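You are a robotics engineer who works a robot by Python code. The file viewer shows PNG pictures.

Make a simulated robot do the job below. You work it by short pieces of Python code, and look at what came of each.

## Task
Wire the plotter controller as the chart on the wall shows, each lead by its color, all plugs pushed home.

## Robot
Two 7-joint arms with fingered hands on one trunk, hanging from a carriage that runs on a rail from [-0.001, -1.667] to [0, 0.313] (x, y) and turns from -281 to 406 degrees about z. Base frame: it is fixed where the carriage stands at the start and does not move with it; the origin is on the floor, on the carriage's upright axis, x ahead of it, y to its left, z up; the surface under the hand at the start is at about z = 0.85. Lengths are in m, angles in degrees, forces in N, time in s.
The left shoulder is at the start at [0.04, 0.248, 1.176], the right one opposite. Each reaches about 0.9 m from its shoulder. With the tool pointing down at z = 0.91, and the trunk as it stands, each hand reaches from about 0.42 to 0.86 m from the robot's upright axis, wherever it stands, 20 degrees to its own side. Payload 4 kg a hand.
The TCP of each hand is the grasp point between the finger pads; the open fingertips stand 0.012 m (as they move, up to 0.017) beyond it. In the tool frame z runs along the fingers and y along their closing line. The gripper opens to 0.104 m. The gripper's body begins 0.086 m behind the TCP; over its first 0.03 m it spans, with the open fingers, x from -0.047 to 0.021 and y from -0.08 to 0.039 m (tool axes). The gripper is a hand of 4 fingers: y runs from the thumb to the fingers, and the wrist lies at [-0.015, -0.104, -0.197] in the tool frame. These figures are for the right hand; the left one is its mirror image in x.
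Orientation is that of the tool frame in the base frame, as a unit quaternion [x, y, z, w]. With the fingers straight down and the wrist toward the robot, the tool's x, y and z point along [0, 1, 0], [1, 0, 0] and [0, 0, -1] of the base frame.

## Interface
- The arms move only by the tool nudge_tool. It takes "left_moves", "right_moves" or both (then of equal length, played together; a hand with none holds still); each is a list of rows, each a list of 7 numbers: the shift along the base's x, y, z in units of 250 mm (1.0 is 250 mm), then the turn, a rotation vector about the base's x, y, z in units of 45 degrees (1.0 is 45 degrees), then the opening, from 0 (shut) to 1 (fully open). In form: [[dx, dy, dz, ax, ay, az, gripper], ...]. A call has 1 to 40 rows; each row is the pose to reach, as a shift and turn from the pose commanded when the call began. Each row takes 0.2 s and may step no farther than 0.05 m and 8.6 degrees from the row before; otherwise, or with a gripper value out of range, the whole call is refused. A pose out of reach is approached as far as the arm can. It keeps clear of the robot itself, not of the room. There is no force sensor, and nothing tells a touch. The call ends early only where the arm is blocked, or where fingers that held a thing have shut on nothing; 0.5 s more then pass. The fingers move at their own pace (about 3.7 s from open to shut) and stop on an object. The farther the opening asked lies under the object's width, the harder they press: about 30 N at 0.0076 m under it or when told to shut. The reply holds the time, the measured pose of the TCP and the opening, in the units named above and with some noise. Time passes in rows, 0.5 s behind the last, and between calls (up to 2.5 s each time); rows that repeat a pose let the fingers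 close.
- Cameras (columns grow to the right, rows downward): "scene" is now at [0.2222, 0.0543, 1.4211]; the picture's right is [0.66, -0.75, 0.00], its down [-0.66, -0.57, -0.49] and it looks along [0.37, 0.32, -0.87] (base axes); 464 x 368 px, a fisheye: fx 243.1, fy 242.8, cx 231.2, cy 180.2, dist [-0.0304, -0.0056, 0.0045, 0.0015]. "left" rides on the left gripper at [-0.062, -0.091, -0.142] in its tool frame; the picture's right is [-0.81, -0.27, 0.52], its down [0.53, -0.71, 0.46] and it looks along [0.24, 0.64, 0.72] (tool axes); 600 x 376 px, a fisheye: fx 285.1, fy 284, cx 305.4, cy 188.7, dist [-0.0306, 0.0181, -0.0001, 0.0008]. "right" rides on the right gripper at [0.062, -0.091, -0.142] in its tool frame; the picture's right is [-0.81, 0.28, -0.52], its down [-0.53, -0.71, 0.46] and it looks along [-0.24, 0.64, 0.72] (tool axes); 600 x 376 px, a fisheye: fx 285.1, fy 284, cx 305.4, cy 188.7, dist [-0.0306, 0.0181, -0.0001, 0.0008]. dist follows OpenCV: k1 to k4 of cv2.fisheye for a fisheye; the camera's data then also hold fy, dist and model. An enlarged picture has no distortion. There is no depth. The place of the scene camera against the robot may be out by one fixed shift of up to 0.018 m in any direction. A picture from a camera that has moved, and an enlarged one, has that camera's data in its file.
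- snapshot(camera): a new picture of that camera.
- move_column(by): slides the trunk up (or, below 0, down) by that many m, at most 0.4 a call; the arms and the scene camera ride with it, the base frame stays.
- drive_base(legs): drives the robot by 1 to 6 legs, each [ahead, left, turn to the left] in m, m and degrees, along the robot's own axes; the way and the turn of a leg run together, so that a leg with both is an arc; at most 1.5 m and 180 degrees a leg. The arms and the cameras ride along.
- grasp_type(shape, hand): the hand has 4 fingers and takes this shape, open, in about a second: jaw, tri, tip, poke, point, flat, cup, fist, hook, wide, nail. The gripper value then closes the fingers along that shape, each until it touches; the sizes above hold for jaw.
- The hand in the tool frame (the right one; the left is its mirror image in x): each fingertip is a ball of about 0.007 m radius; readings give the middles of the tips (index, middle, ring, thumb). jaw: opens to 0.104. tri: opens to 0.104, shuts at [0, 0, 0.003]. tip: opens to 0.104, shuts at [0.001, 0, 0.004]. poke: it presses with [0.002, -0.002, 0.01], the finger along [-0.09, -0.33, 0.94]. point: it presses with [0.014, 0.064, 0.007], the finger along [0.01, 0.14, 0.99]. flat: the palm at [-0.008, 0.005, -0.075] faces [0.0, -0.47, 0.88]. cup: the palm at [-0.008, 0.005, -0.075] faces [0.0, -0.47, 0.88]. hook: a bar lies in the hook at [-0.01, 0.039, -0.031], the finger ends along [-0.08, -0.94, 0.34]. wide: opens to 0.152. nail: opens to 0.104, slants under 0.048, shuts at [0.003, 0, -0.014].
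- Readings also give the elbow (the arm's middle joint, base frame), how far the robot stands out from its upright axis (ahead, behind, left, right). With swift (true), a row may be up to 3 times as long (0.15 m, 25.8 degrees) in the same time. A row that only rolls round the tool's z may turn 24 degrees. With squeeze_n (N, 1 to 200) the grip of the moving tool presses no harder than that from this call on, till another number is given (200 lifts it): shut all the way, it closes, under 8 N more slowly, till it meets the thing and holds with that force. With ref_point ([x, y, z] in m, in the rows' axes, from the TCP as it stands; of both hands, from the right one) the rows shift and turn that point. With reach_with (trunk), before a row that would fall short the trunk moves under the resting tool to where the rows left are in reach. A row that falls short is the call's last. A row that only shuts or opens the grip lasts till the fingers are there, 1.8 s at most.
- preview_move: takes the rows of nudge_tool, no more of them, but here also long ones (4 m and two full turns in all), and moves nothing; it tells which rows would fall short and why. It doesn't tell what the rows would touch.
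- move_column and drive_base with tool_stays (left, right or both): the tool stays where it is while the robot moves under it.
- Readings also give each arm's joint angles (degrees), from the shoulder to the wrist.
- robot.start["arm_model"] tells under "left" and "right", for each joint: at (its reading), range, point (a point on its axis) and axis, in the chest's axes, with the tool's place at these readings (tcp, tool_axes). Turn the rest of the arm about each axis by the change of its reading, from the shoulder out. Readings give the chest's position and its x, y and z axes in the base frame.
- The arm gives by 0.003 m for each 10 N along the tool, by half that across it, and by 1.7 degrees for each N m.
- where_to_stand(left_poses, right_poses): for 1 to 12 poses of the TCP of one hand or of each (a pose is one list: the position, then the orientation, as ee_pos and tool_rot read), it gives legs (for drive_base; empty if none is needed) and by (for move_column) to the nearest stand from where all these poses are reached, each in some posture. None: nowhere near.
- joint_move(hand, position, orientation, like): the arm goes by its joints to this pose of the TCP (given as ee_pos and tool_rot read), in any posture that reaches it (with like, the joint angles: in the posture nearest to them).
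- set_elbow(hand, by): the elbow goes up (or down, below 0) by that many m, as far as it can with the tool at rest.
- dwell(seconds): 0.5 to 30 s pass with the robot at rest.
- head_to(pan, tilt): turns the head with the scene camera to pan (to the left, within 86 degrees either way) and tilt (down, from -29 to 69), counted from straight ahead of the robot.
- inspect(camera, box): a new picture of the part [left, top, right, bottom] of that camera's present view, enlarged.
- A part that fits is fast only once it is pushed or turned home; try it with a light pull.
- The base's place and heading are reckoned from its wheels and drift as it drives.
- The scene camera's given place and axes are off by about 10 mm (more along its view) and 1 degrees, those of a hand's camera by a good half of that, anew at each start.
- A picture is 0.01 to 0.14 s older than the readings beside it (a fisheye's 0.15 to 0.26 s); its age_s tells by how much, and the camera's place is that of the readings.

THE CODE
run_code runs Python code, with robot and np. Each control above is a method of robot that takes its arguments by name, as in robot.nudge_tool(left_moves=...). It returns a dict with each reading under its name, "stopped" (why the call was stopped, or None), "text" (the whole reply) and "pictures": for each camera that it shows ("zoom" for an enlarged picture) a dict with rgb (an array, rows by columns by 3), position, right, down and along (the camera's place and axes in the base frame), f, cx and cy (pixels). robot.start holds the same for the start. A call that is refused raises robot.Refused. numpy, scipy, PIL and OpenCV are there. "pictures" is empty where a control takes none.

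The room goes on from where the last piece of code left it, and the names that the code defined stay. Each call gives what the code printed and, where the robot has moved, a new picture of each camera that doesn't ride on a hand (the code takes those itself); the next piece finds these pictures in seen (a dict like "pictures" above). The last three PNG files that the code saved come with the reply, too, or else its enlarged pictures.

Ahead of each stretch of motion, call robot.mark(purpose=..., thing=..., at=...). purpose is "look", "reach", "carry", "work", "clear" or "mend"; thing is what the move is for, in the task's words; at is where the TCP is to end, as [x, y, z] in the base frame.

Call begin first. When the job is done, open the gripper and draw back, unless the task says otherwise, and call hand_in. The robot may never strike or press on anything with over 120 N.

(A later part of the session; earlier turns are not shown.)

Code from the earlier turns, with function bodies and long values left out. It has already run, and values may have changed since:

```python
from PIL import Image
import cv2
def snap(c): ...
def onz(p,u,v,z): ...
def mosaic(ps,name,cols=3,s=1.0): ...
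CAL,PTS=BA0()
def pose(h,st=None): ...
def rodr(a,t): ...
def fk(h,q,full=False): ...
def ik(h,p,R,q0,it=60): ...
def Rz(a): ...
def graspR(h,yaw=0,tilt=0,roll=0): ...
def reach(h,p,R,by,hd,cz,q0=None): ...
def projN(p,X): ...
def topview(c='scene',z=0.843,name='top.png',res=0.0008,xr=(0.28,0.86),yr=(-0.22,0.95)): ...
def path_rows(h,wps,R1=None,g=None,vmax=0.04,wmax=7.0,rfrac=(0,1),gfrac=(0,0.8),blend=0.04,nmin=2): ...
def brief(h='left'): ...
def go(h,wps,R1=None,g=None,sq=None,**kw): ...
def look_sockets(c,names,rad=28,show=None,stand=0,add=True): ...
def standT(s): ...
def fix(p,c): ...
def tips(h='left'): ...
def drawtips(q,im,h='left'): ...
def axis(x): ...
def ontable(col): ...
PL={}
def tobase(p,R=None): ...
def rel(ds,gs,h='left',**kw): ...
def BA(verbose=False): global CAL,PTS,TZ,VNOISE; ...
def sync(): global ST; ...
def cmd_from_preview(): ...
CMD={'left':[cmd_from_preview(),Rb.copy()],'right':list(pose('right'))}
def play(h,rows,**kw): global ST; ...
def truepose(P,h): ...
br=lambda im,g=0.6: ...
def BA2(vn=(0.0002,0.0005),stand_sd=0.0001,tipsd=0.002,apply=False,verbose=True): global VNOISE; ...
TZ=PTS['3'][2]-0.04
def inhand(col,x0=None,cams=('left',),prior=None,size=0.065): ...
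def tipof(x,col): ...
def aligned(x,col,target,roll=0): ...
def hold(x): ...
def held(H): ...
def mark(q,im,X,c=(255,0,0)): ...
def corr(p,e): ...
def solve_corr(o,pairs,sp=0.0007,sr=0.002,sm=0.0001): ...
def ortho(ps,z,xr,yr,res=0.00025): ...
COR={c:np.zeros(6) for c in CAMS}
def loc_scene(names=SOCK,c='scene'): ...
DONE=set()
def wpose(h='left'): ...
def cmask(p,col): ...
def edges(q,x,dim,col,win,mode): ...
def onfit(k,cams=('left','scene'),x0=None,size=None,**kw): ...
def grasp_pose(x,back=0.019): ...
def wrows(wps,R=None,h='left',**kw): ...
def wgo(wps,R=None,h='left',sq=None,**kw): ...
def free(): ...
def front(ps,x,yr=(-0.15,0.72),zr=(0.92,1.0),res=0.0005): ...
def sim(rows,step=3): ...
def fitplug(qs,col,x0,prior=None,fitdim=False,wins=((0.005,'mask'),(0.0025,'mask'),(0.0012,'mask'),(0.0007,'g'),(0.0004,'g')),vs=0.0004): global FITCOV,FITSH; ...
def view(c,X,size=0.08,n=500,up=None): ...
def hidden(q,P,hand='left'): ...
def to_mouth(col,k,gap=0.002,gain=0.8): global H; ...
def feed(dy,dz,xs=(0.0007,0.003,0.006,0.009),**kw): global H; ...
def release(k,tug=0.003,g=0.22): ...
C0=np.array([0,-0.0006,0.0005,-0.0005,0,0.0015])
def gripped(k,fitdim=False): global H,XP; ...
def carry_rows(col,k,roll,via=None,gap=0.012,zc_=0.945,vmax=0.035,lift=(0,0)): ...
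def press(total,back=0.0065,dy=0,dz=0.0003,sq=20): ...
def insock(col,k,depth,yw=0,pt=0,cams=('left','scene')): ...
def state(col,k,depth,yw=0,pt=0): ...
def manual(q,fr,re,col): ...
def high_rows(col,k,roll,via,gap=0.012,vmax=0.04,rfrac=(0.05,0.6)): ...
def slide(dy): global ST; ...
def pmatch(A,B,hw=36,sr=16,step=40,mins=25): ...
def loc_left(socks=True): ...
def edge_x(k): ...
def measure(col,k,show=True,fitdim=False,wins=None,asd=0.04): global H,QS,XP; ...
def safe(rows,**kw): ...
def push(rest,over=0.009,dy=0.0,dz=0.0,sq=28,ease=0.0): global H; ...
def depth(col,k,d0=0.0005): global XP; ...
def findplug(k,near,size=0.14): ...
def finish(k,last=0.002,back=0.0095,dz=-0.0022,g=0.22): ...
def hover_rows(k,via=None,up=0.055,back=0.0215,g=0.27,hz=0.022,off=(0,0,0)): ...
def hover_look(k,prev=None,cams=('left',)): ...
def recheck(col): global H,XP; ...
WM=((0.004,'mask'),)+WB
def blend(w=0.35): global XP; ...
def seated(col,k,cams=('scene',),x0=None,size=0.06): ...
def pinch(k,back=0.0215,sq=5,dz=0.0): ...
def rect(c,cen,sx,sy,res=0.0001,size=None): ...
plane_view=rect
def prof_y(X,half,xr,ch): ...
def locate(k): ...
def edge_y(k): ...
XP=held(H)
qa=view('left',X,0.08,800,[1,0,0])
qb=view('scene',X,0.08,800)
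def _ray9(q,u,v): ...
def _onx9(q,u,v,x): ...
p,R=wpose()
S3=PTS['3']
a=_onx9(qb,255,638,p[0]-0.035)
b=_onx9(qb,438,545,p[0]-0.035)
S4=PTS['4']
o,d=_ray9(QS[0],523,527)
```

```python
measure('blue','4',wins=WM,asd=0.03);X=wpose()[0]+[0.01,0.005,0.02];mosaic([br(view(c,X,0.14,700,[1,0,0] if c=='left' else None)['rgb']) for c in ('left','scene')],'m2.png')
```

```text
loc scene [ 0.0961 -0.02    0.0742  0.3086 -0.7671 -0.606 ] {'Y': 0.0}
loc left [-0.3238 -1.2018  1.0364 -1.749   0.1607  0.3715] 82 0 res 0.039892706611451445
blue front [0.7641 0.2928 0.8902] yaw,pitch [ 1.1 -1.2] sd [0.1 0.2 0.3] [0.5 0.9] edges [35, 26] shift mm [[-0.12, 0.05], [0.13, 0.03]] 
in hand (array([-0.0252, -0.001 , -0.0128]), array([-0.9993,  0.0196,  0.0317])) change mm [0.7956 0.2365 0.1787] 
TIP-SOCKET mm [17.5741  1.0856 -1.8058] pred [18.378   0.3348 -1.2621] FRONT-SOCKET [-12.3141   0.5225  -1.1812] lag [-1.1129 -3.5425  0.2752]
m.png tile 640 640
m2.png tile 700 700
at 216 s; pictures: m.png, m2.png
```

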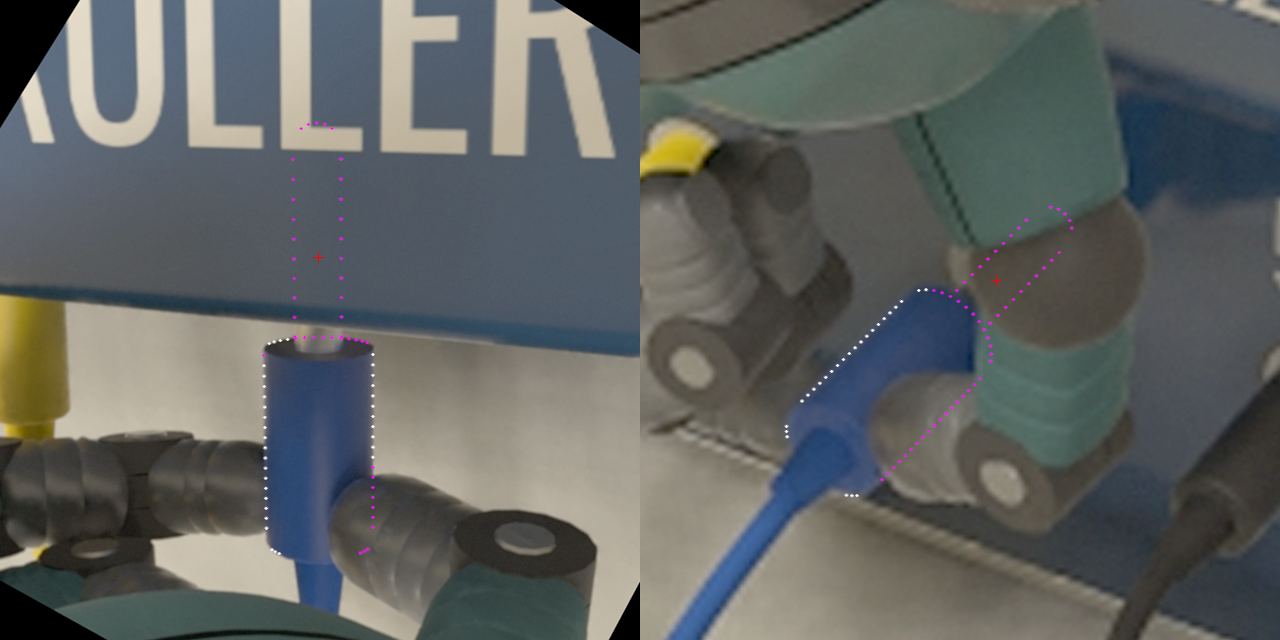

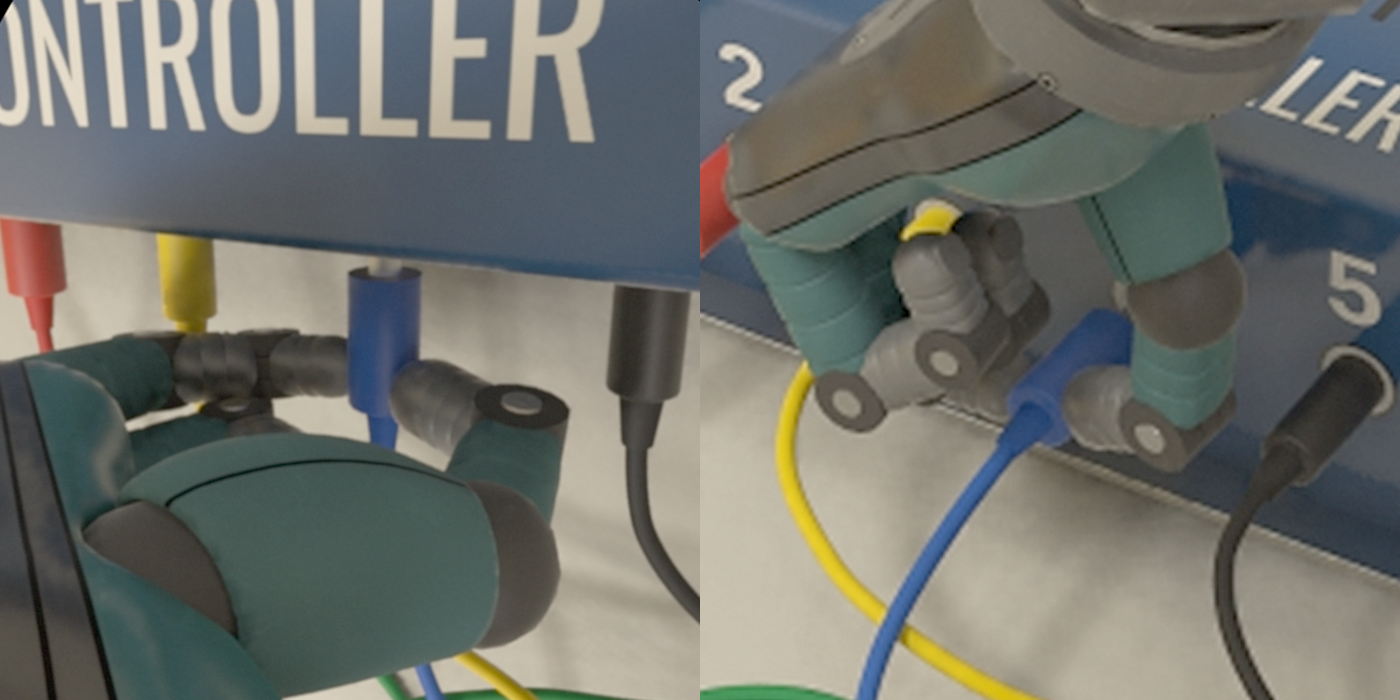

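```python
push(0.0127, over=0.0085, dz=0.0007)
```

```text
t 218.1 stop None pos [0.7532, 0.2908, 0.8766] w 0.0078 tips [-0.003, 0.0104, -0.0135] [-0.0002, -0.0126, -0.016] 
  q [-5.3, 108.9, -33.8, 79.9, 90.7, -71.3, 124.1] elb [0.4434, 0.2953, 1.2592] chest [-0.0031, -0.0549, 1.178]
at 218 s; pictures: scene
```

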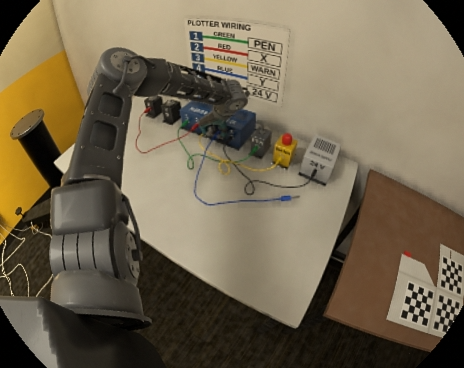

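```python
locate('4');t,qs=seated('blue','4',cams=('left','scene'));mosaic(t,'m.png');print((CMD['left'][0]-wpose()[0])*1000);X=wpose()[0]+[0.005,0.005,0.02];mosaic([br(view(c,X,0.14,700,[1,0,0] if c=='left' else None)['rgb']) for c in ('left','scene')],'m2.png')
```

```text
loc scene [ 0.1075 -0.0138  0.0936  0.44   -0.9067 -0.6385] {'Y': 0.0}
loc left [-1.2358 -0.0452  1.705  -1.2826  0.4714 -1.5783] 82 0 res 0.06294373299205962
blue front [0.7765 0.2923 0.8914] yaw,pitch [-0.8  0.1] sd [0.2 0.1 0.2] [0.5 0.7] edges [9, 26] shift mm [[-0.06, -0.12], [0.07, 0.09]] 
SEAT 4 [ 0.0337  0.0879 -0.0315]
m.png tile 600 600
[ 6.4514 -4.1089  3.2117]
m2.png tile 700 700
at 218 s; pictures: m.png, m2.png
```

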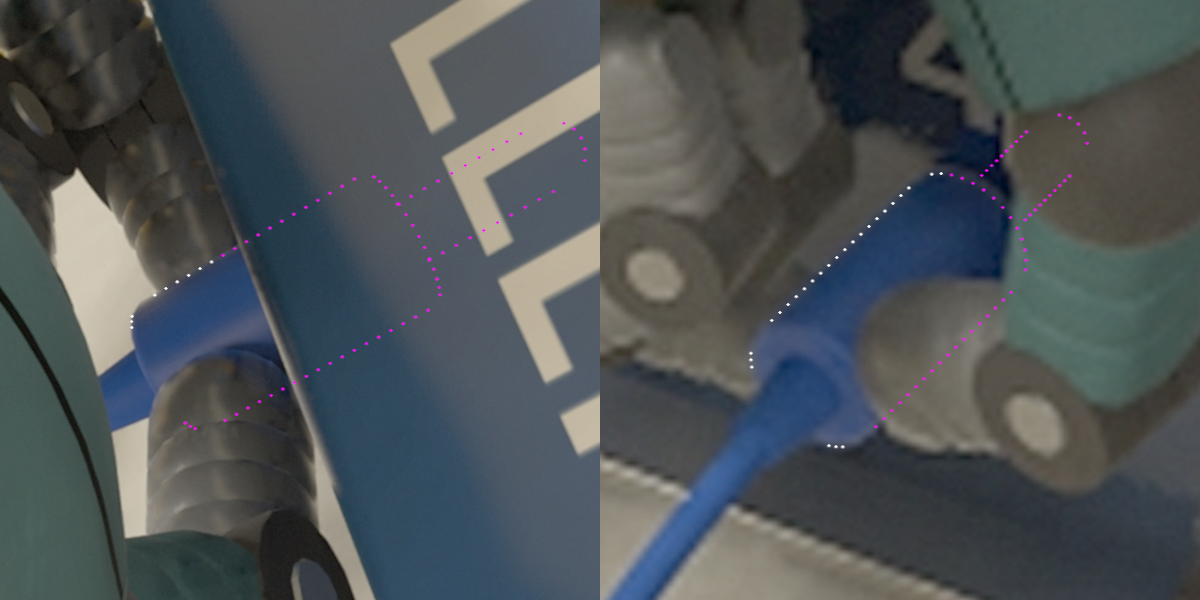

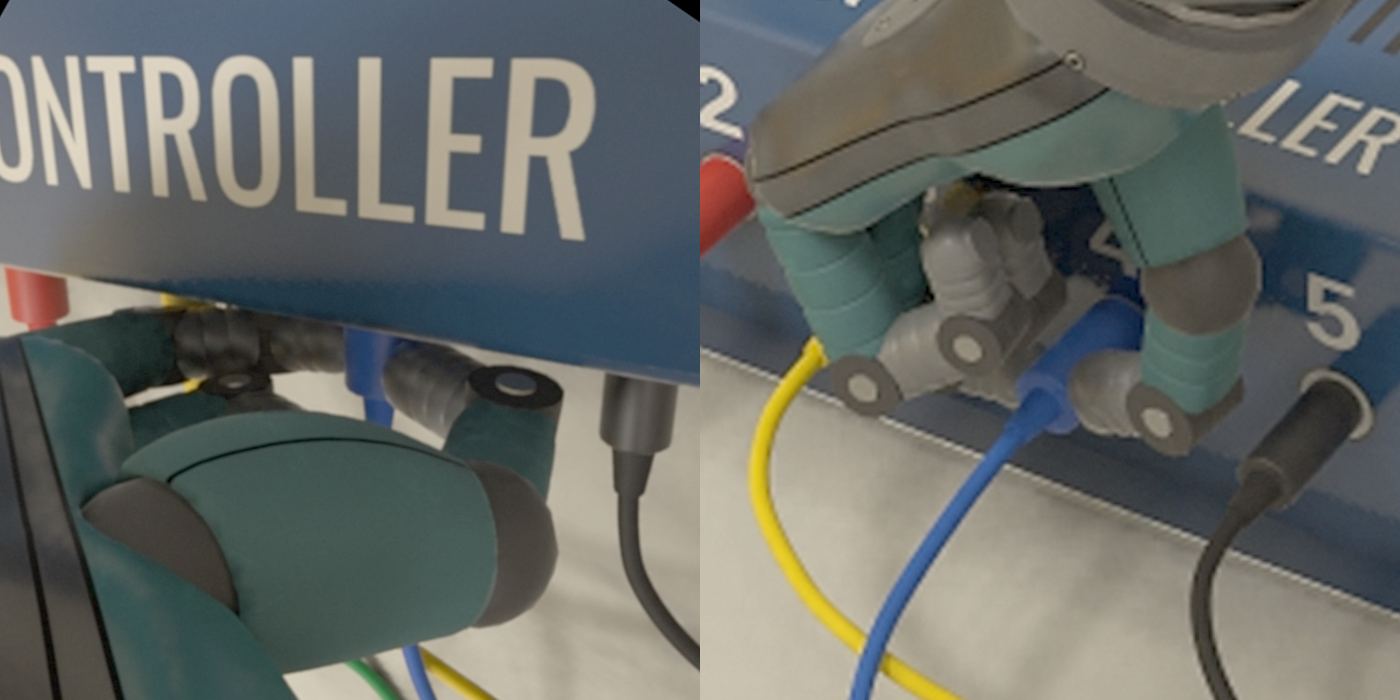

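```python
back=0.013
rel([[-0.004,0.0003,-0.0012],[-0.008,0.0006,-0.0025],[-0.011,0.0006,-0.0028],[-back,0.0006,-0.0028]],0.0)
```

```text
t 219.8 stop None pos [0.7506, 0.2905, 0.8773] w 0.0077 tips [-0.0036, 0.0106, -0.0129] [-0.0019, -0.0116, -0.0164] 
  q [-3.8, 110.3, -36.7, 81.9, 91.4, -69.4, 124.9] elb [0.4417, 0.2934, 1.2708] chest [0.0001, -0.0555, 1.1766]
at 220 s; pictures: scene
```

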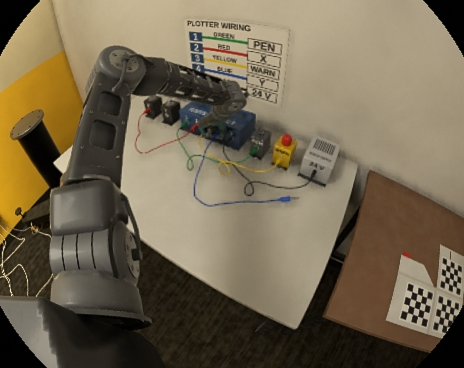

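```python
locate('4');t,qs=seated('blue','4',cams=('left','scene'));mosaic(t,'m.png');print((CMD['left'][0]-wpose()[0])*1000)
```

```text
loc scene [-0.0082  0.0566  0.0596  0.5712 -0.2352  0.3017] {'Y': 0.0}
loc left [-0.0826 -0.2962  0.6558  1.0557  0.0315  1.3562] 82 0 res 0.03869667568487475
blue front [0.7765 0.2923 0.8914] yaw,pitch [-0.9 -0.5] sd [0.2 0.1 0.2] [0.5 0.7] edges [10, 25] shift mm [[-0.06, -0.06], [0.07, 0.03]] 
SEAT 4 [ 0.0854 -0.0021  0.0419]
m.png tile 600 600
[-5.2302 -3.3751 -0.3415]
at 220 s; pictures: m.png
```

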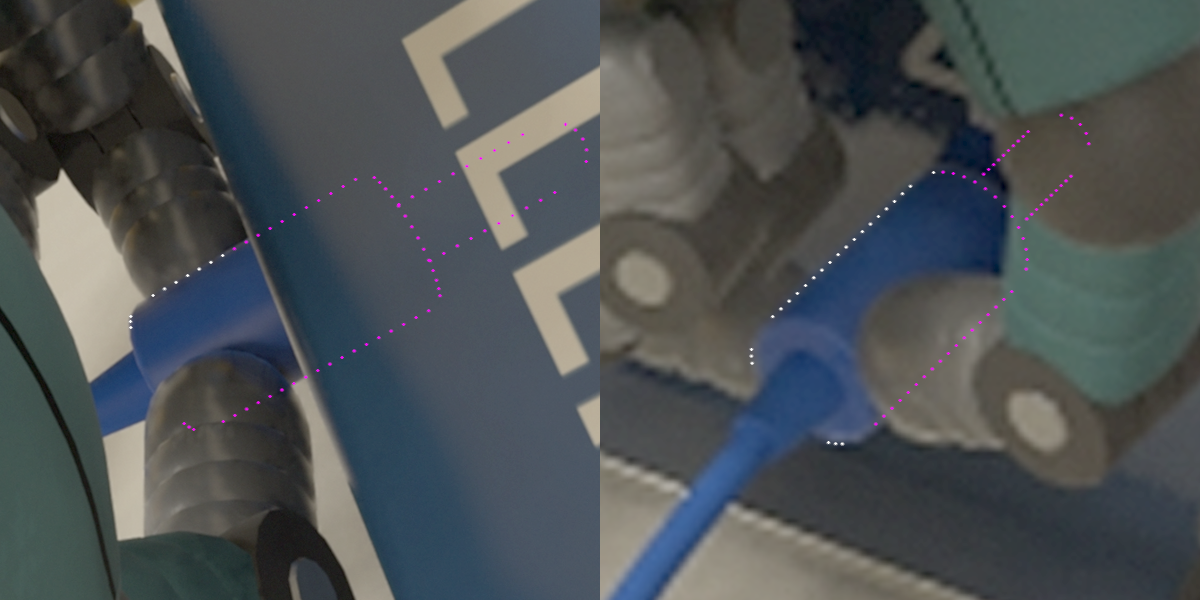

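```python
robot.mark(purpose='clear',thing='plug in socket 4',at=(pose('left')[0]+[-0.01,0,0.045]).round(3).tolist())
rel([[0,0,0]],0.19);sync();DONE.add('4')
```

```text
t 221.1 stop None pos [0.7509, 0.2909, 0.8783] w 0.0199 tips [-0.0028, 0.018, -0.0142] [-0.0033, -0.0178, -0.0144] 
  q [-3.9, 110.4, -36.5, 82.0, 91.2, -69.6, 125.0] elb [0.4417, 0.2934, 1.2708] chest [0.0004, -0.0555, 1.1766]
at 221 s; pictures: scene
```

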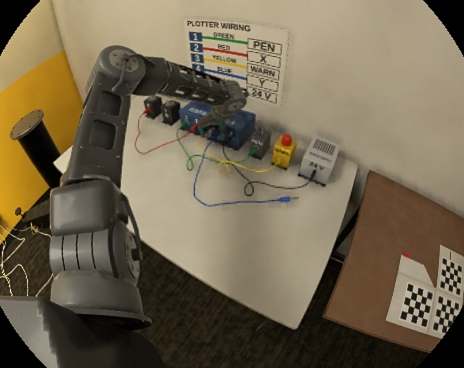

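```python
locate('4');near=onz(fix(snap('scene'),'scene'),286,199,TZ+0.007)[:2];print(near)
t2=findplug('blue1',near);X=wpose()[0]+[0.005,0.0,0.02];mosaic([cv2.resize(br(i),(600,600)) for i in t2]+[br(view(c,X,0.12,600,[1,0,0] if c=='left' else None)['rgb']) for c in ('left','scene')],'m.png');print(PL['blue1'],np.degrees(PL['blue1'][3]))
rows,p=hover_rows('blue1',via=[[0.69,0.2,0.96]],g=0.27);print(p,len(rows));print(robot.preview_move(left_moves=rows)['text']);print([j['range'] for j in robot.start['arm_model']['left']['joints']] if 'joints' in robot.start['arm_model']['left'] else robot.start['arm_model']['left'].keys())
```

```text
loc scene [ 0.0079  0.0168  0.0282  0.226  -0.1636  0.0344] {'Y': 0.0}
loc left [-0.2452 -0.6054 -0.1296 -0.6802 -0.027   0.6051] 82 0 res 0.019353447179170955
[ 0.6539 -0.022 ]
blue front [ 0.6594 -0.0323  0.8589] yaw,pitch [-53.4   0. ] sd [0.6 0.4 0.5] [0.3 0.5] edges [81] shift mm [[0.02, -0.07]] 
m.png tile 600 600
[ 0.6594 -0.0323  0.8589 -0.9322  0.0006] -53.40958729628068
[ 0.6459 -0.0124  0.8446] 21
every row is in reach
left fingertips at the last pose, as now bent (base frame): [[0.66, -0.005, 0.879], [0.636, -0.008, 0.913], [0.624, 0.003, 0.921], [0.632, -0.026, 0.88]]
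dict_keys(['at', 'range', 'point', 'axis', 'slides', 'tcp', 'tool_axes'])
at 221 s; pictures: scene, m.png
```

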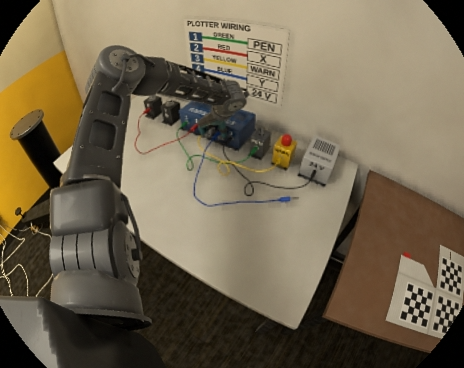

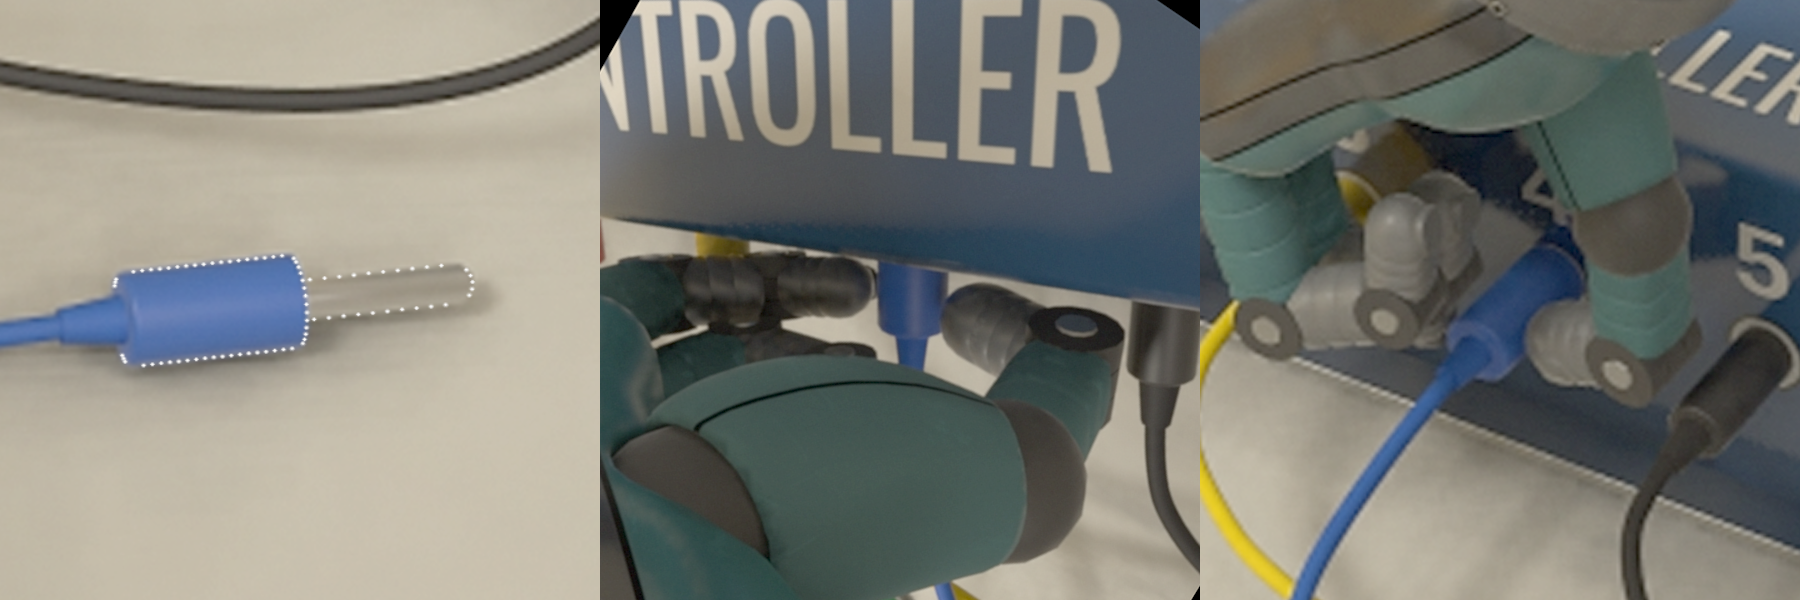

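```python
r0,p=hover_rows('blue1',via=[[0.69,0.2,0.96]],g=0.27,hz=-0.003);tx=robot.preview_move(left_moves=r0)['text'];print(tx)
if tx.startswith('every'):
    rows,p=hover_rows('blue1',via=[[0.69,0.2,0.96]],g=0.27)
    robot.mark(purpose='reach',thing='blue lead, free plug',at=p.round(3).tolist());safe(rows)
```

```text
every row is in reach
left fingertips at the last pose, as now bent (base frame): [[0.66, -0.005, 0.854], [0.636, -0.008, 0.888], [0.624, 0.003, 0.896], [0.632, -0.026, 0.855]]
21 every row is in reach
t 225.6 stop None pos [0.643, -0.0127, 0.8652] w 0.0265 tips [-0.0022, 0.0211, -0.0134] [-0.0029, -0.0223, -0.0154] 
  q [-38.5, 124.7, 5.8, 118.3, 66.5, -69.8, 138.0] elb [0.492, 0.1868, 1.3043] chest [0.0003, -0.0551, 1.1771]
at 226 s; pictures: scene
```

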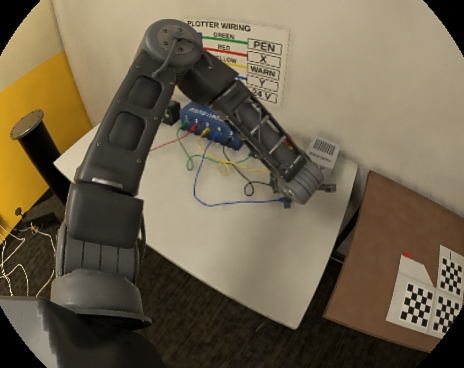

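```python
try: hover_look('blue1',('blue','4'))
except Exception as e:
    print('err',e);sync();COR['scene']=np.zeros(6);COR['left']=C0.copy();t2=onfit('blue1',('left',));mosaic([br(i) for i in t2],'m.png');print(wpose()[0],grasp_pose(PL['blue1'],0.0215)[0])
```

```text
loc scene [ 0.0024  0.0072  0.0111  0.0911 -0.0611  0.0198] {'Y': 0.0}
blue front [0.7762 0.2924 0.8915] yaw,pitch [ 0.5 -0.1] sd [0.3 0.2 0.2] [0.6 0.8] edges [50] shift mm [[-0.06, -0.06]] 
SEAT 4 [-0.2379  0.1854  0.1456]
blue front [ 0.6574 -0.0342  0.858 ] yaw,pitch [-53.4   0.5] sd [0.4 0.4 0.3] [0.3 0.5] edges [66] shift mm [[0.25, 0.15]] 
m.png tile 480 480
[ 0.6451 -0.0125  0.8653] [ 0.6439 -0.0143  0.8446]
at 226 s; pictures: m.png
```

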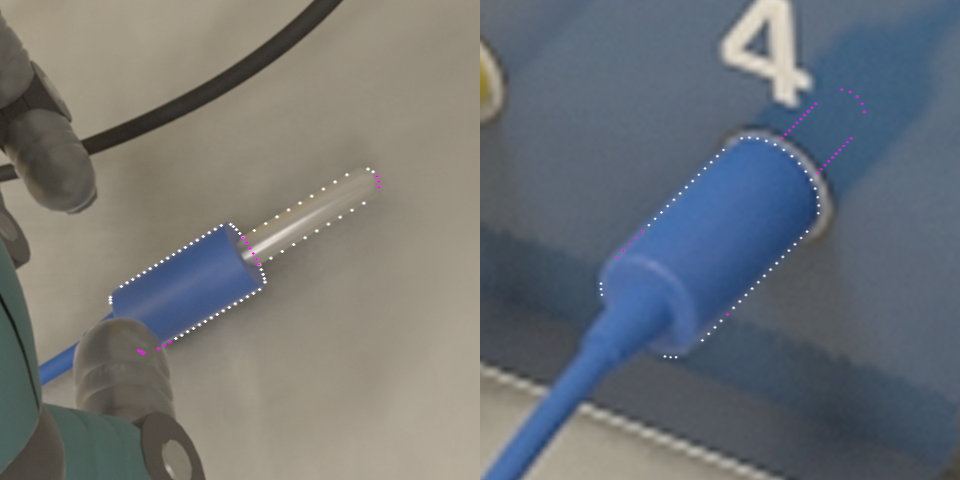

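```python
pinch('blue1',back=0.021,dz=0.0)
```

```text
t 228.8 stop None pos [0.6437, -0.0147, 0.8449] w 0.0076 tips [-0.0024, 0.0104, -0.0134] [-0.0021, -0.0141, -0.015] 
  q [-43.4, 126.2, 7.3, 116.9, 65.3, -67.9, 140.9] elb [0.4944, 0.1738, 1.2969] chest [0.0006, -0.055, 1.1771]
at 229 s; pictures: scene
```

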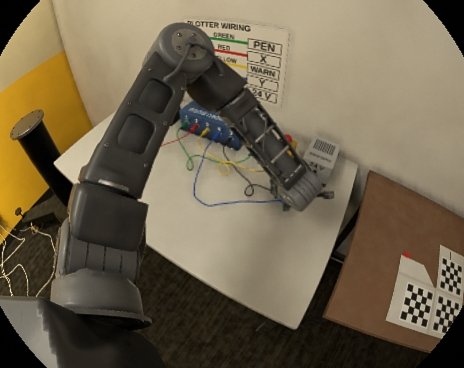

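```python
gripped('blue1')
```

```text
blue front [ 0.6547 -0.0359  0.8603] yaw,pitch [-56.9   0.1] sd [0.4 0.4 0.4] [0.5 0.7] edges [58] shift mm [[-0.4, -0.38]] 
in hand (array([-0.0231, -0.0055, -0.0157]), array([-0.998 , -0.0636, -0.0035]))
m.png tile 640 640
at 229 s; pictures: m.png
```

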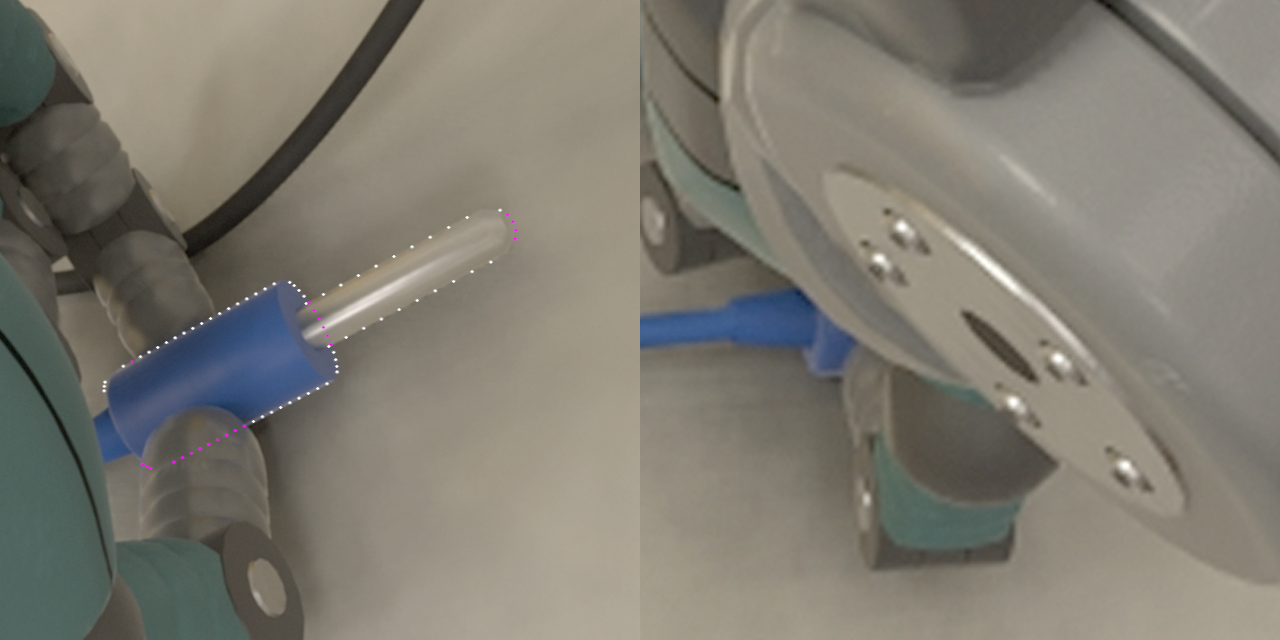

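```python
p,R=aligned(XP,'blue',PTS['Y']-[0.012,0,0],-9);p0=wpose()[0]
robot.mark(purpose='carry',thing='blue lead, plug to the Y socket',at=p.round(3).tolist())
rows=wrows([p0+[0,0,0.06],[0.64,0.13,1.08]],R,vmax=0.035,blend=0.05,rfrac=(0.12,1),wmax=8)
if safe(rows,squeeze_n=9): slide(0.355)
```

```text
17 every row is in reach
t 232.4 stop None pos [0.6368, 0.1306, 1.0791] w 0.0068 tips [-0.0024, 0.0104, -0.0134] [-0.0028, -0.0136, -0.0154] 
  q [13.0, 127.1, -21.1, 108.8, 106.7, -97.5, 142.0] elb [0.375, 0.2925, 1.3678] chest [0.0003, -0.0551, 1.1763]
t 235.0 stop None pos [0.6378, 0.4844, 1.0795] w 0.0068 tips [-0.0024, 0.0104, -0.0134] [-0.0028, -0.0136, -0.0154] 
  q [12.9, 127.1, -21.0, 108.9, 106.7, -97.5, 142.1] elb [0.3782, 0.6475, 1.3657] chest [0.0008, 0.2997, 1.176]
[0.7143, -0.6999, -0.0003]
at 235 s; pictures: scene
```

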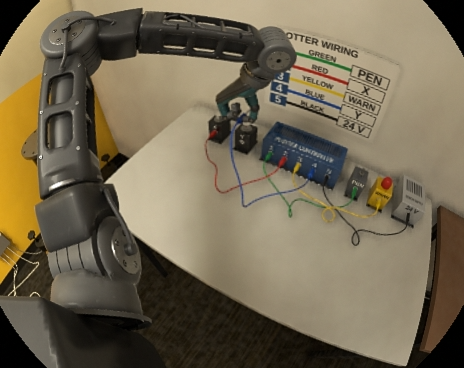

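```python
COR['scene']=np.zeros(6);t=recheck('blue');mosaic([t,br(view('scene',np.array([0.68,0.40,0.93]),0.5,640)['rgb'])],'m.png')
```

```text
blue front [0.6616 0.485  1.093 ] yaw,pitch [2.8 0.3] sd [0.4 0.4 0.4] [0.4 0.9] edges [62] shift mm [[0.16, -0.05]] 
(array([-0.0231, -0.0055, -0.0157]), array([-0.998 , -0.0636, -0.0035])) (array([-0.0225, -0.0024, -0.0138]), array([-0.9998, -0.013 , -0.0118]))
m.png tile 640 640
at 235 s; pictures: m.png
```

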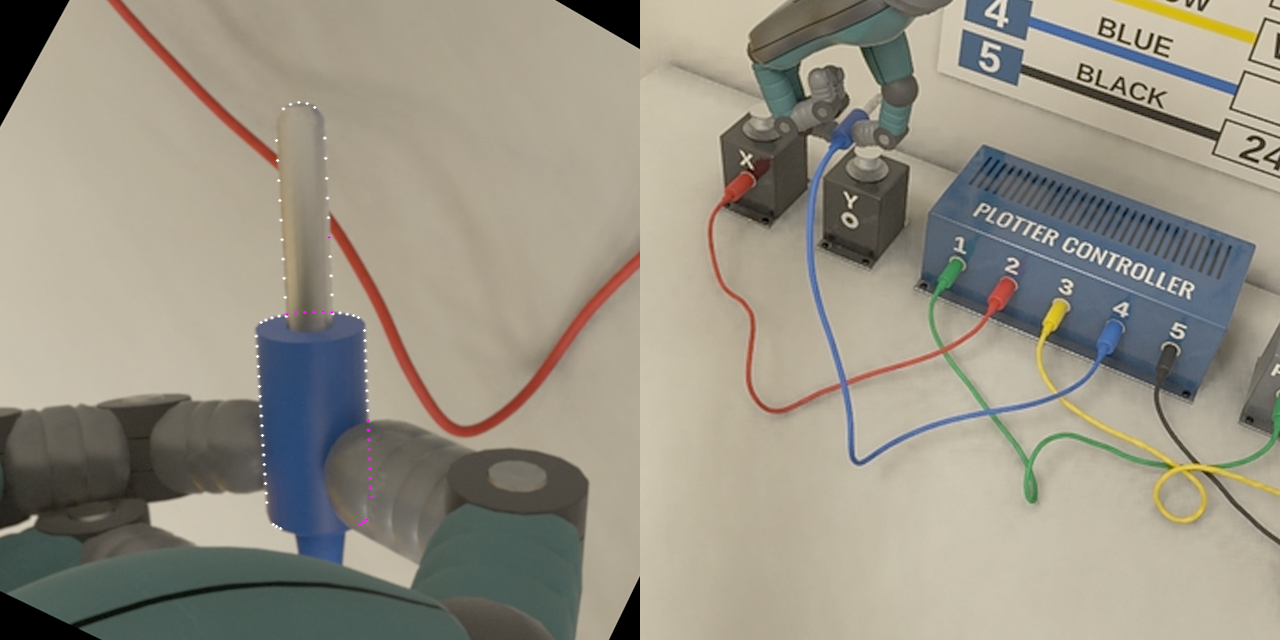

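```python
sync();loc_scene(['Y'])
LBL={k:np.array([0.777,PTS[k][1],0.913]) for k in ('X','1','2','3','4','5')}
gray9=lambda im:cv2.GaussianBlur(cv2.cvtColor(np.asarray(im).astype(np.uint8),cv2.COLOR_RGB2GRAY).astype(np.float32),(0,0),1.5)
REF9={k:gray9(view('scene',X,0.04,400)['rgb'])[100:300,100:300] for k,X in LBL.items()}
def loc_marks():
    COR['scene']=np.zeros(6);prs=[];nm=[]
    for k,X in LBL.items():
        q=view('scene',X,0.04,400);c=cv2.matchTemplate(gray9(q['rgb']),REF9[k],cv2.TM_CCOEFF_NORMED);v,u=np.unravel_index(c.argmax(),c.shape)
        if c.max()<0.85 or min(u,v)<1 or max(u,v)>198: continue
        sub=lambda a,b,d:0.5*(a-d)/(a-2*b+d);uu=u+sub(*c[v,u-1:u+2]);vv=v+sub(*c[v-1:v+2,u])
        o,d=_ray9(q,q['cx']+uu-100,q['cy']+vv-100);prs.append((X,d));nm.append(k)
    e,r=solve_corr(o,prs);COR['scene']=e;print('marks',e*1000,dict(zip(nm,(r*1000).round(2).tolist())))
loc_marks()
def locate(k):
    sync();loc_marks();loc_left();vs=np.ones((2,2))*0.00012
    got=COR['left'].any()
    if not got: COR['left']=C0.copy()
    e=edge_x(k);vs[0,0]=0.0004 if got else 0.001
    if e is not None: COR['left'][0]+=PTS[k][0]+0.00075-e
    elif not got: vs[0,1]=0.001
    return vs
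p,R=aligned(XP,'blue',PTS['Y']-[0.012,0,0]);safe(wrows([p+[-0.03,0,0.05],p-[0.012,0,0],p],R,vmax=0.03,blend=0.035))
```

```text
loc scene [ 0.0035  0.0603  0.0369  0.3596 -0.1836  0.2663] {'Y': 0.0}
marks [ 0.0127  0.0712  0.029   0.3249 -0.1867  0.2755] {'X': 0.0, '1': 0.0, '2': 0.0, '3': 0.0, '4': 0.0, '5': 0.0}
11 every row is in reach
t 238.3 stop None pos [0.7108, 0.5509, 0.8781] w 0.0068 tips [-0.0024, 0.0104, -0.0134] [-0.0028, -0.0136, -0.0154] 
  q [1.2, 105.8, -29.7, 94.0, 85.4, -81.8, 137.1] elb [0.442, 0.6581, 1.2509] chest [0.001, 0.2998, 1.176]
at 238 s; pictures: scene, 2003_zoom.png, 2005_zoom.png, 2007_zoom.png
```

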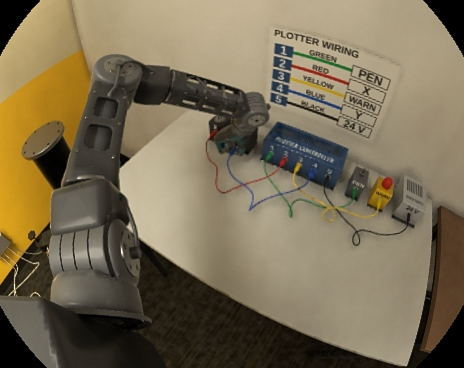

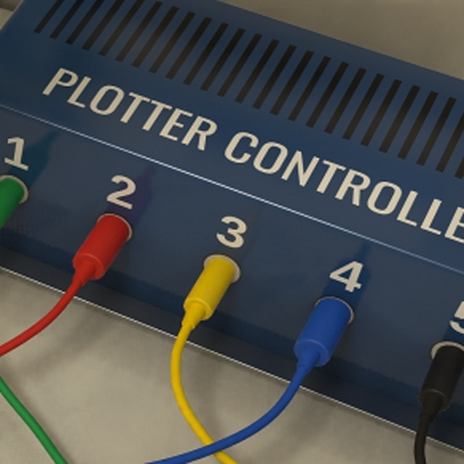

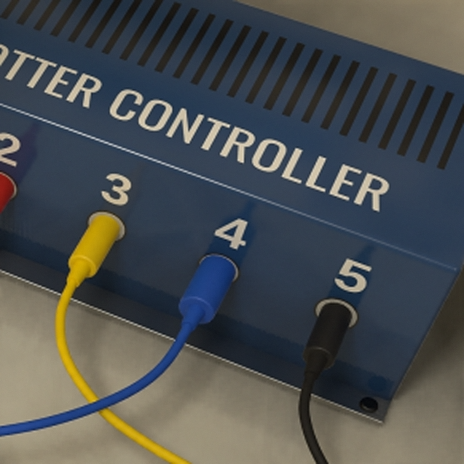

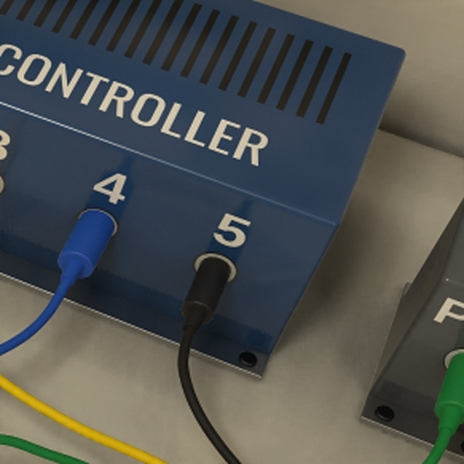

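```python
measure('blue','Y',wins=WM)
```

```text
marks [ 0.0217  0.0592 -0.0591  0.0661  0.1769  0.455 ] {'X': 0.0, '1': 0.02, '2': 0.02, '3': 0.03, '4': 0.02, '5': 0.02}
loc left: nothing
blue front [0.7335 0.552  0.8923] yaw,pitch [ 0.1 -1.7] sd [0.4 0.2 0.4] [0.4 0.8] edges [63, 40] shift mm [[1.6, -1.09], [-0.05, 0.02]] 
in hand (array([-0.0212, -0.0006, -0.0131]), array([-0.9998, -0.0095,  0.0151])) change mm [1.2953 1.8626 0.6039] 
TIP-SOCKET mm [-12.9686  -0.2513  -0.0313] pred [-11.6226  -1.9563   1.6453] FRONT-SOCKET [-42.8548  -0.2804   0.8787] lag [-5.0531 -1.0205 -2.0331]
m.png tile 640 640
at 238 s; pictures: m.png
```

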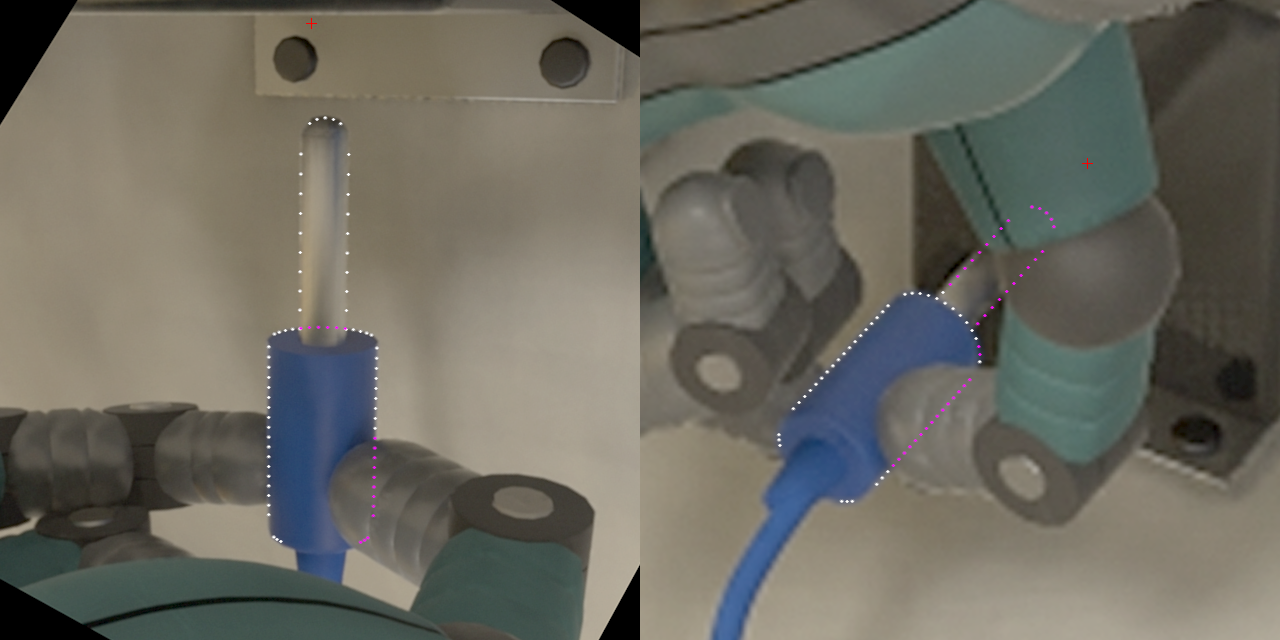

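```python
y0=PTS['Y'][1];outs=[]
for c,z,x,sx in (('left',0.928,0.785,0.03),('left',TZ+0.003,0.77,0.03),('scene',TZ+0.003,0.77,0.03)):
    ims=[plane_view(c,[x,y0+dy,z],sx,0.05,size=0.06)[0][:300,:500] for dy in (0.025,-0.025)];im=np.hstack([br(i) for i in ims]).copy()
    for k in range(0,1000,50): cv2.line(im,(k,0),(k,12 if k!=500 else 900),(255,0,255),1)
    outs.append(im)
Image.fromarray(np.vstack(outs)).save('m.png');print(COR['left'],QS[0]['position'])
```

```text
[ 0.     -0.0006  0.0005 -0.0005  0.      0.0015] [0.7775 0.4845 1.0352]
at 238 s; pictures: m.png
```

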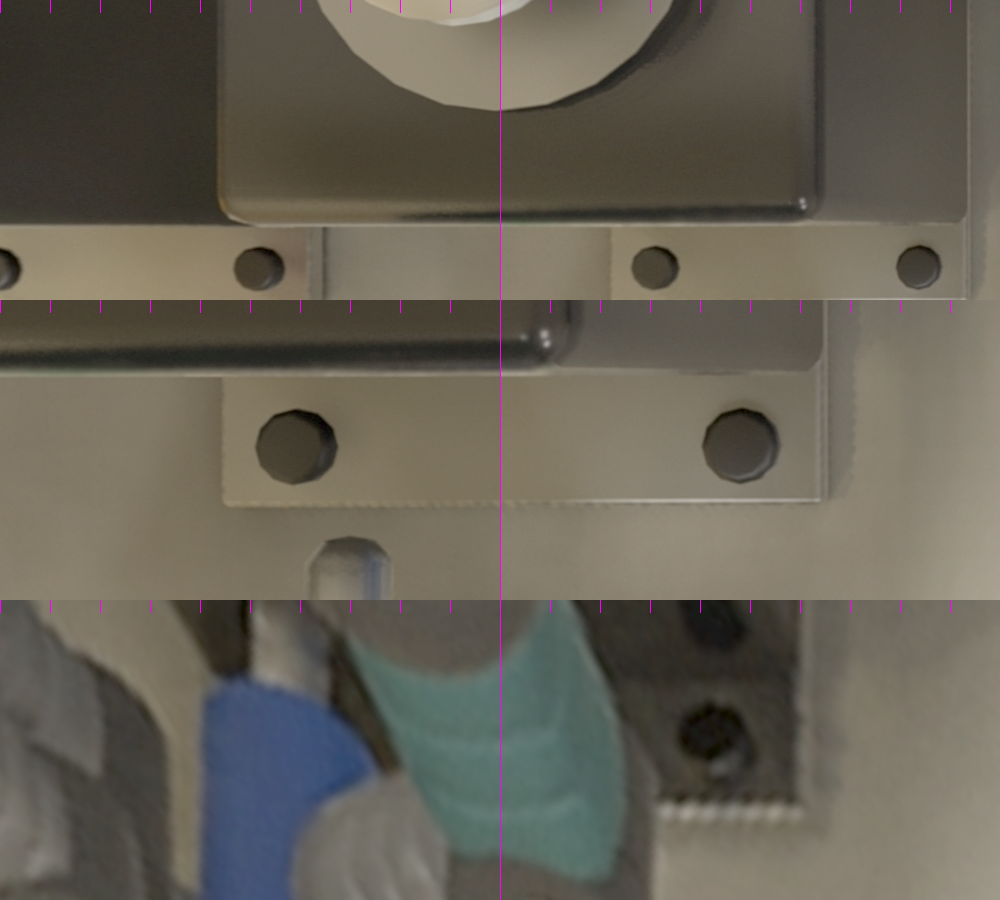

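```python
def edge_y(k):
    y0=PTS[k][1]
    ys,g=prof_y([0.783,y0+0.03,0.928],0.003,0.002,0);a=ys[g.argmin()]-y0-0.03
    ys,g=prof_y([0.79,y0-0.03,TZ+0.003],0.003,0.004,1);b=ys[g.argmin()]-y0+0.03
    print('edge y mm',a*1000,b*1000);return (a+b)/2
def locate(k):
    sync();loc_marks();vs=np.ones((2,2))*0.00012;COR['left']=C0+np.array([-0.00045,0.002,0,0,0,0])
    e=edge_x(k)
    if e is not None: COR['left'][0]+=PTS[k][0]+0.00075-e
    COR['left'][1]-=edge_y(k);vs[0,:]=0.0002
    return vs
measure('blue','Y',wins=WM)
```

```text
marks [ 0.0199  0.0572 -0.0575  0.0712  0.1773  0.4532] {'X': 0.0, '1': 0.02, '2': 0.02, '3': 0.03, '4': 0.02, '5': 0.02}
edge y mm -0.09999999999996123 -0.2999999999999947
blue front [0.7342 0.5526 0.8916] yaw,pitch [ 0.  -1.4] sd [0.2 0.2 0.3] [0.4 0.8] edges [63, 35] shift mm [[-0.19, 0.02], [0.05, 0.05]] 
in hand (array([-0.0224, -0.0021, -0.0123]), array([-0.9999, -0.0112,  0.009 ])) change mm [0.15   0.3568 1.4956] 
TIP-SOCKET mm [-12.2587   0.3177  -0.5078] pred [-12.0726   0.2437   1.6453] FRONT-SOCKET [-42.1499   0.3072   0.2146] lag [-4.6031 -3.2205 -2.0331]
m.png tile 640 640
at 238 s; pictures: m.png
```

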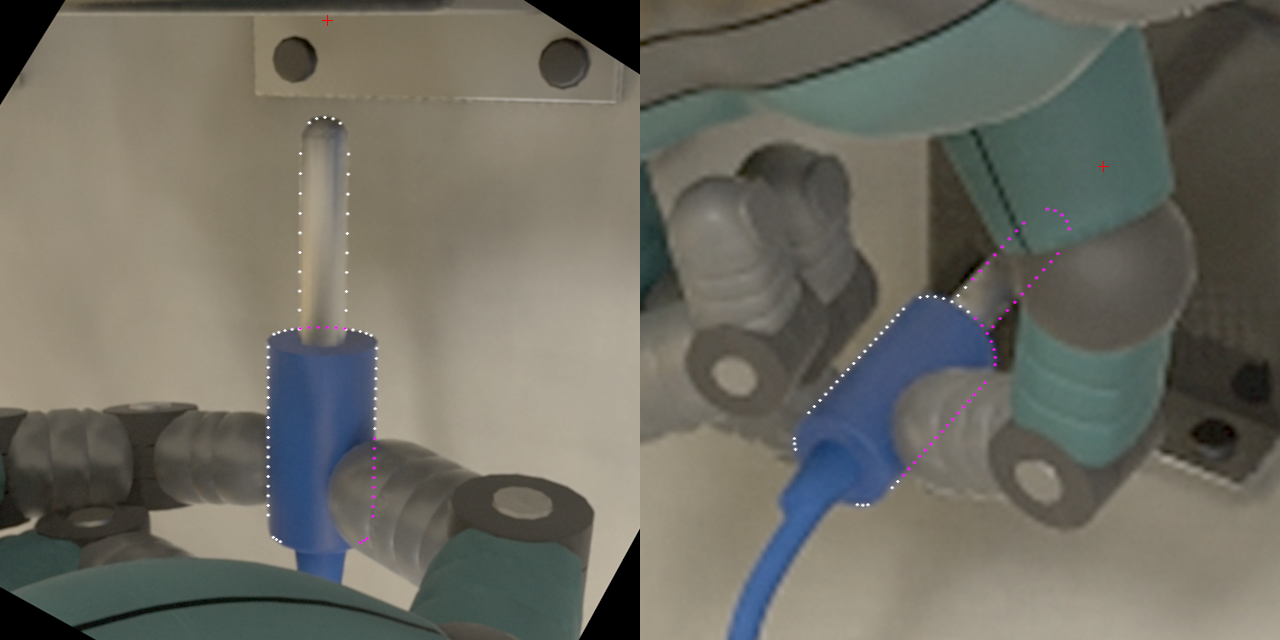

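```python
to_mouth('blue','Y',gap=0.002,gain=0.7)
```

```text
shift [10.4577 -0.3049 -0.3781]
t 239.2 stop None pos [0.7204, 0.5512, 0.8779] w 0.0068 tips [-0.0024, 0.0104, -0.0134] [-0.0028, -0.0136, -0.0154] 
  q [0.4, 104.3, -27.9, 92.6, 83.6, -82.3, 137.0] elb [0.4465, 0.6567, 1.2432] chest [0.0009, 0.2998, 1.176]
at 239 s; pictures: scene
```

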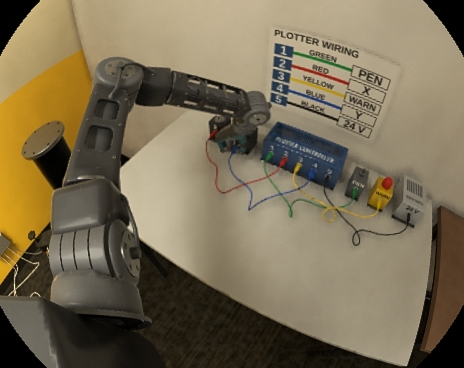

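```python
measure('blue','Y',wins=WM,asd=0.02)
```

```text
marks [ 0.0213  0.0586 -0.0606  0.0745  0.1856  0.4407] {'X': 0.0, '1': 0.02, '2': 0.02, '3': 0.03, '4': 0.02, '5': 0.02}
edge [0.7782 0.7782 0.7781 0.7781 0.7781]
edge y mm 0.05000000000002225 1.700000000000007
blue front [0.7433 0.5517 0.8915] yaw,pitch [-0.2  0.7] sd [0.2 0.2 0.3] [0.3 0.7] edges [62, 31] shift mm [[-0.1, 0.23], [0.11, -0.09]] 
in hand (array([-0.0231, -0.0033, -0.0142]), array([-0.9998, -0.0169, -0.0059])) change mm [-0.6825 -1.2571 -1.9577] 
TIP-SOCKET mm [-3.1475 -0.622   0.4881] pred [-3.8324  0.3998 -2.1118] FRONT-SOCKET [-33.0452  -0.5391   0.1287] lag [-2.8162 -3.5859  0.2713]
m.png tile 640 640
at 239 s; pictures: m.png
```

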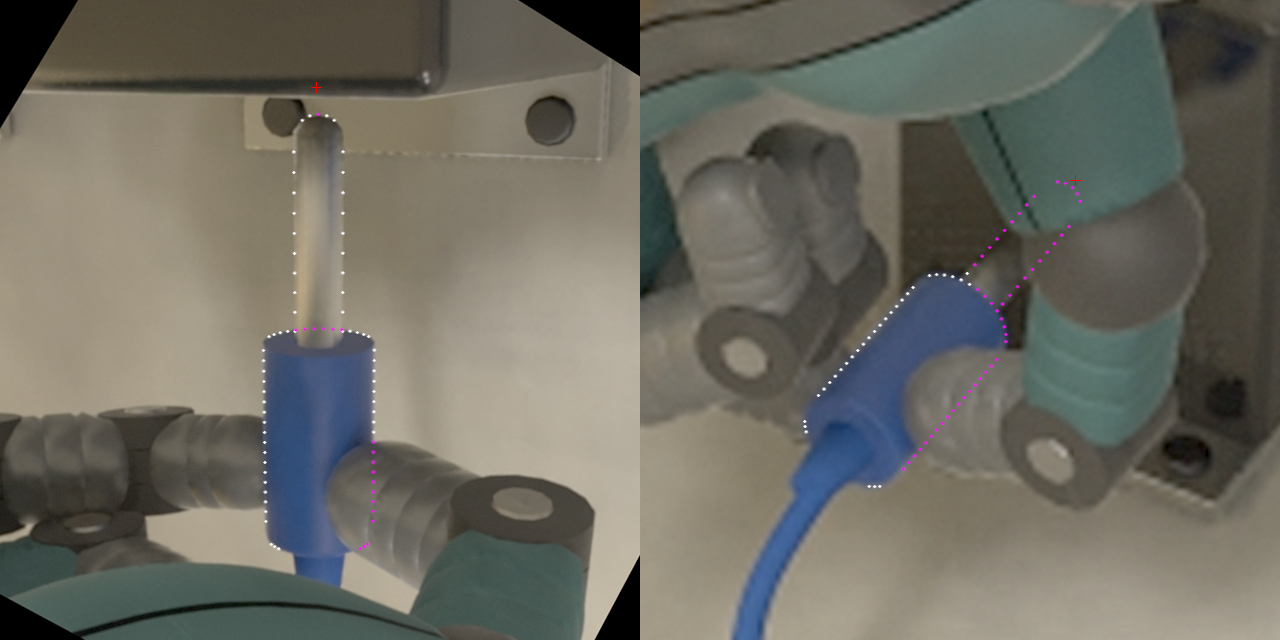

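```python
def showY():
    outs=[]
    for c,z,x,sx in (('left',0.928,0.785,0.03),('left',TZ+0.003,0.775,0.04)):
        ims=[plane_view(c,[x,y0+dy,z],sx,0.05,size=0.065)[0][:int(sx*1e4+0.5),:500] for dy in (0.025,-0.025)];im=np.hstack([br(i) for i in ims]).copy()
        for k in range(0,1000,50): cv2.line(im,(k,0),(k,12 if k not in (200,500,800) else 60),(255,0,255),1)
        outs.append(im)
    Image.fromarray(np.vstack(outs)).save('m2.png');print(COR['left'],QS[0]['position'])
showY()
```

```text
[-0.0015  0.0005  0.0005 -0.0005  0.      0.0015] [0.7825 0.4869 1.0339]
at 239 s; pictures: m2.png
```

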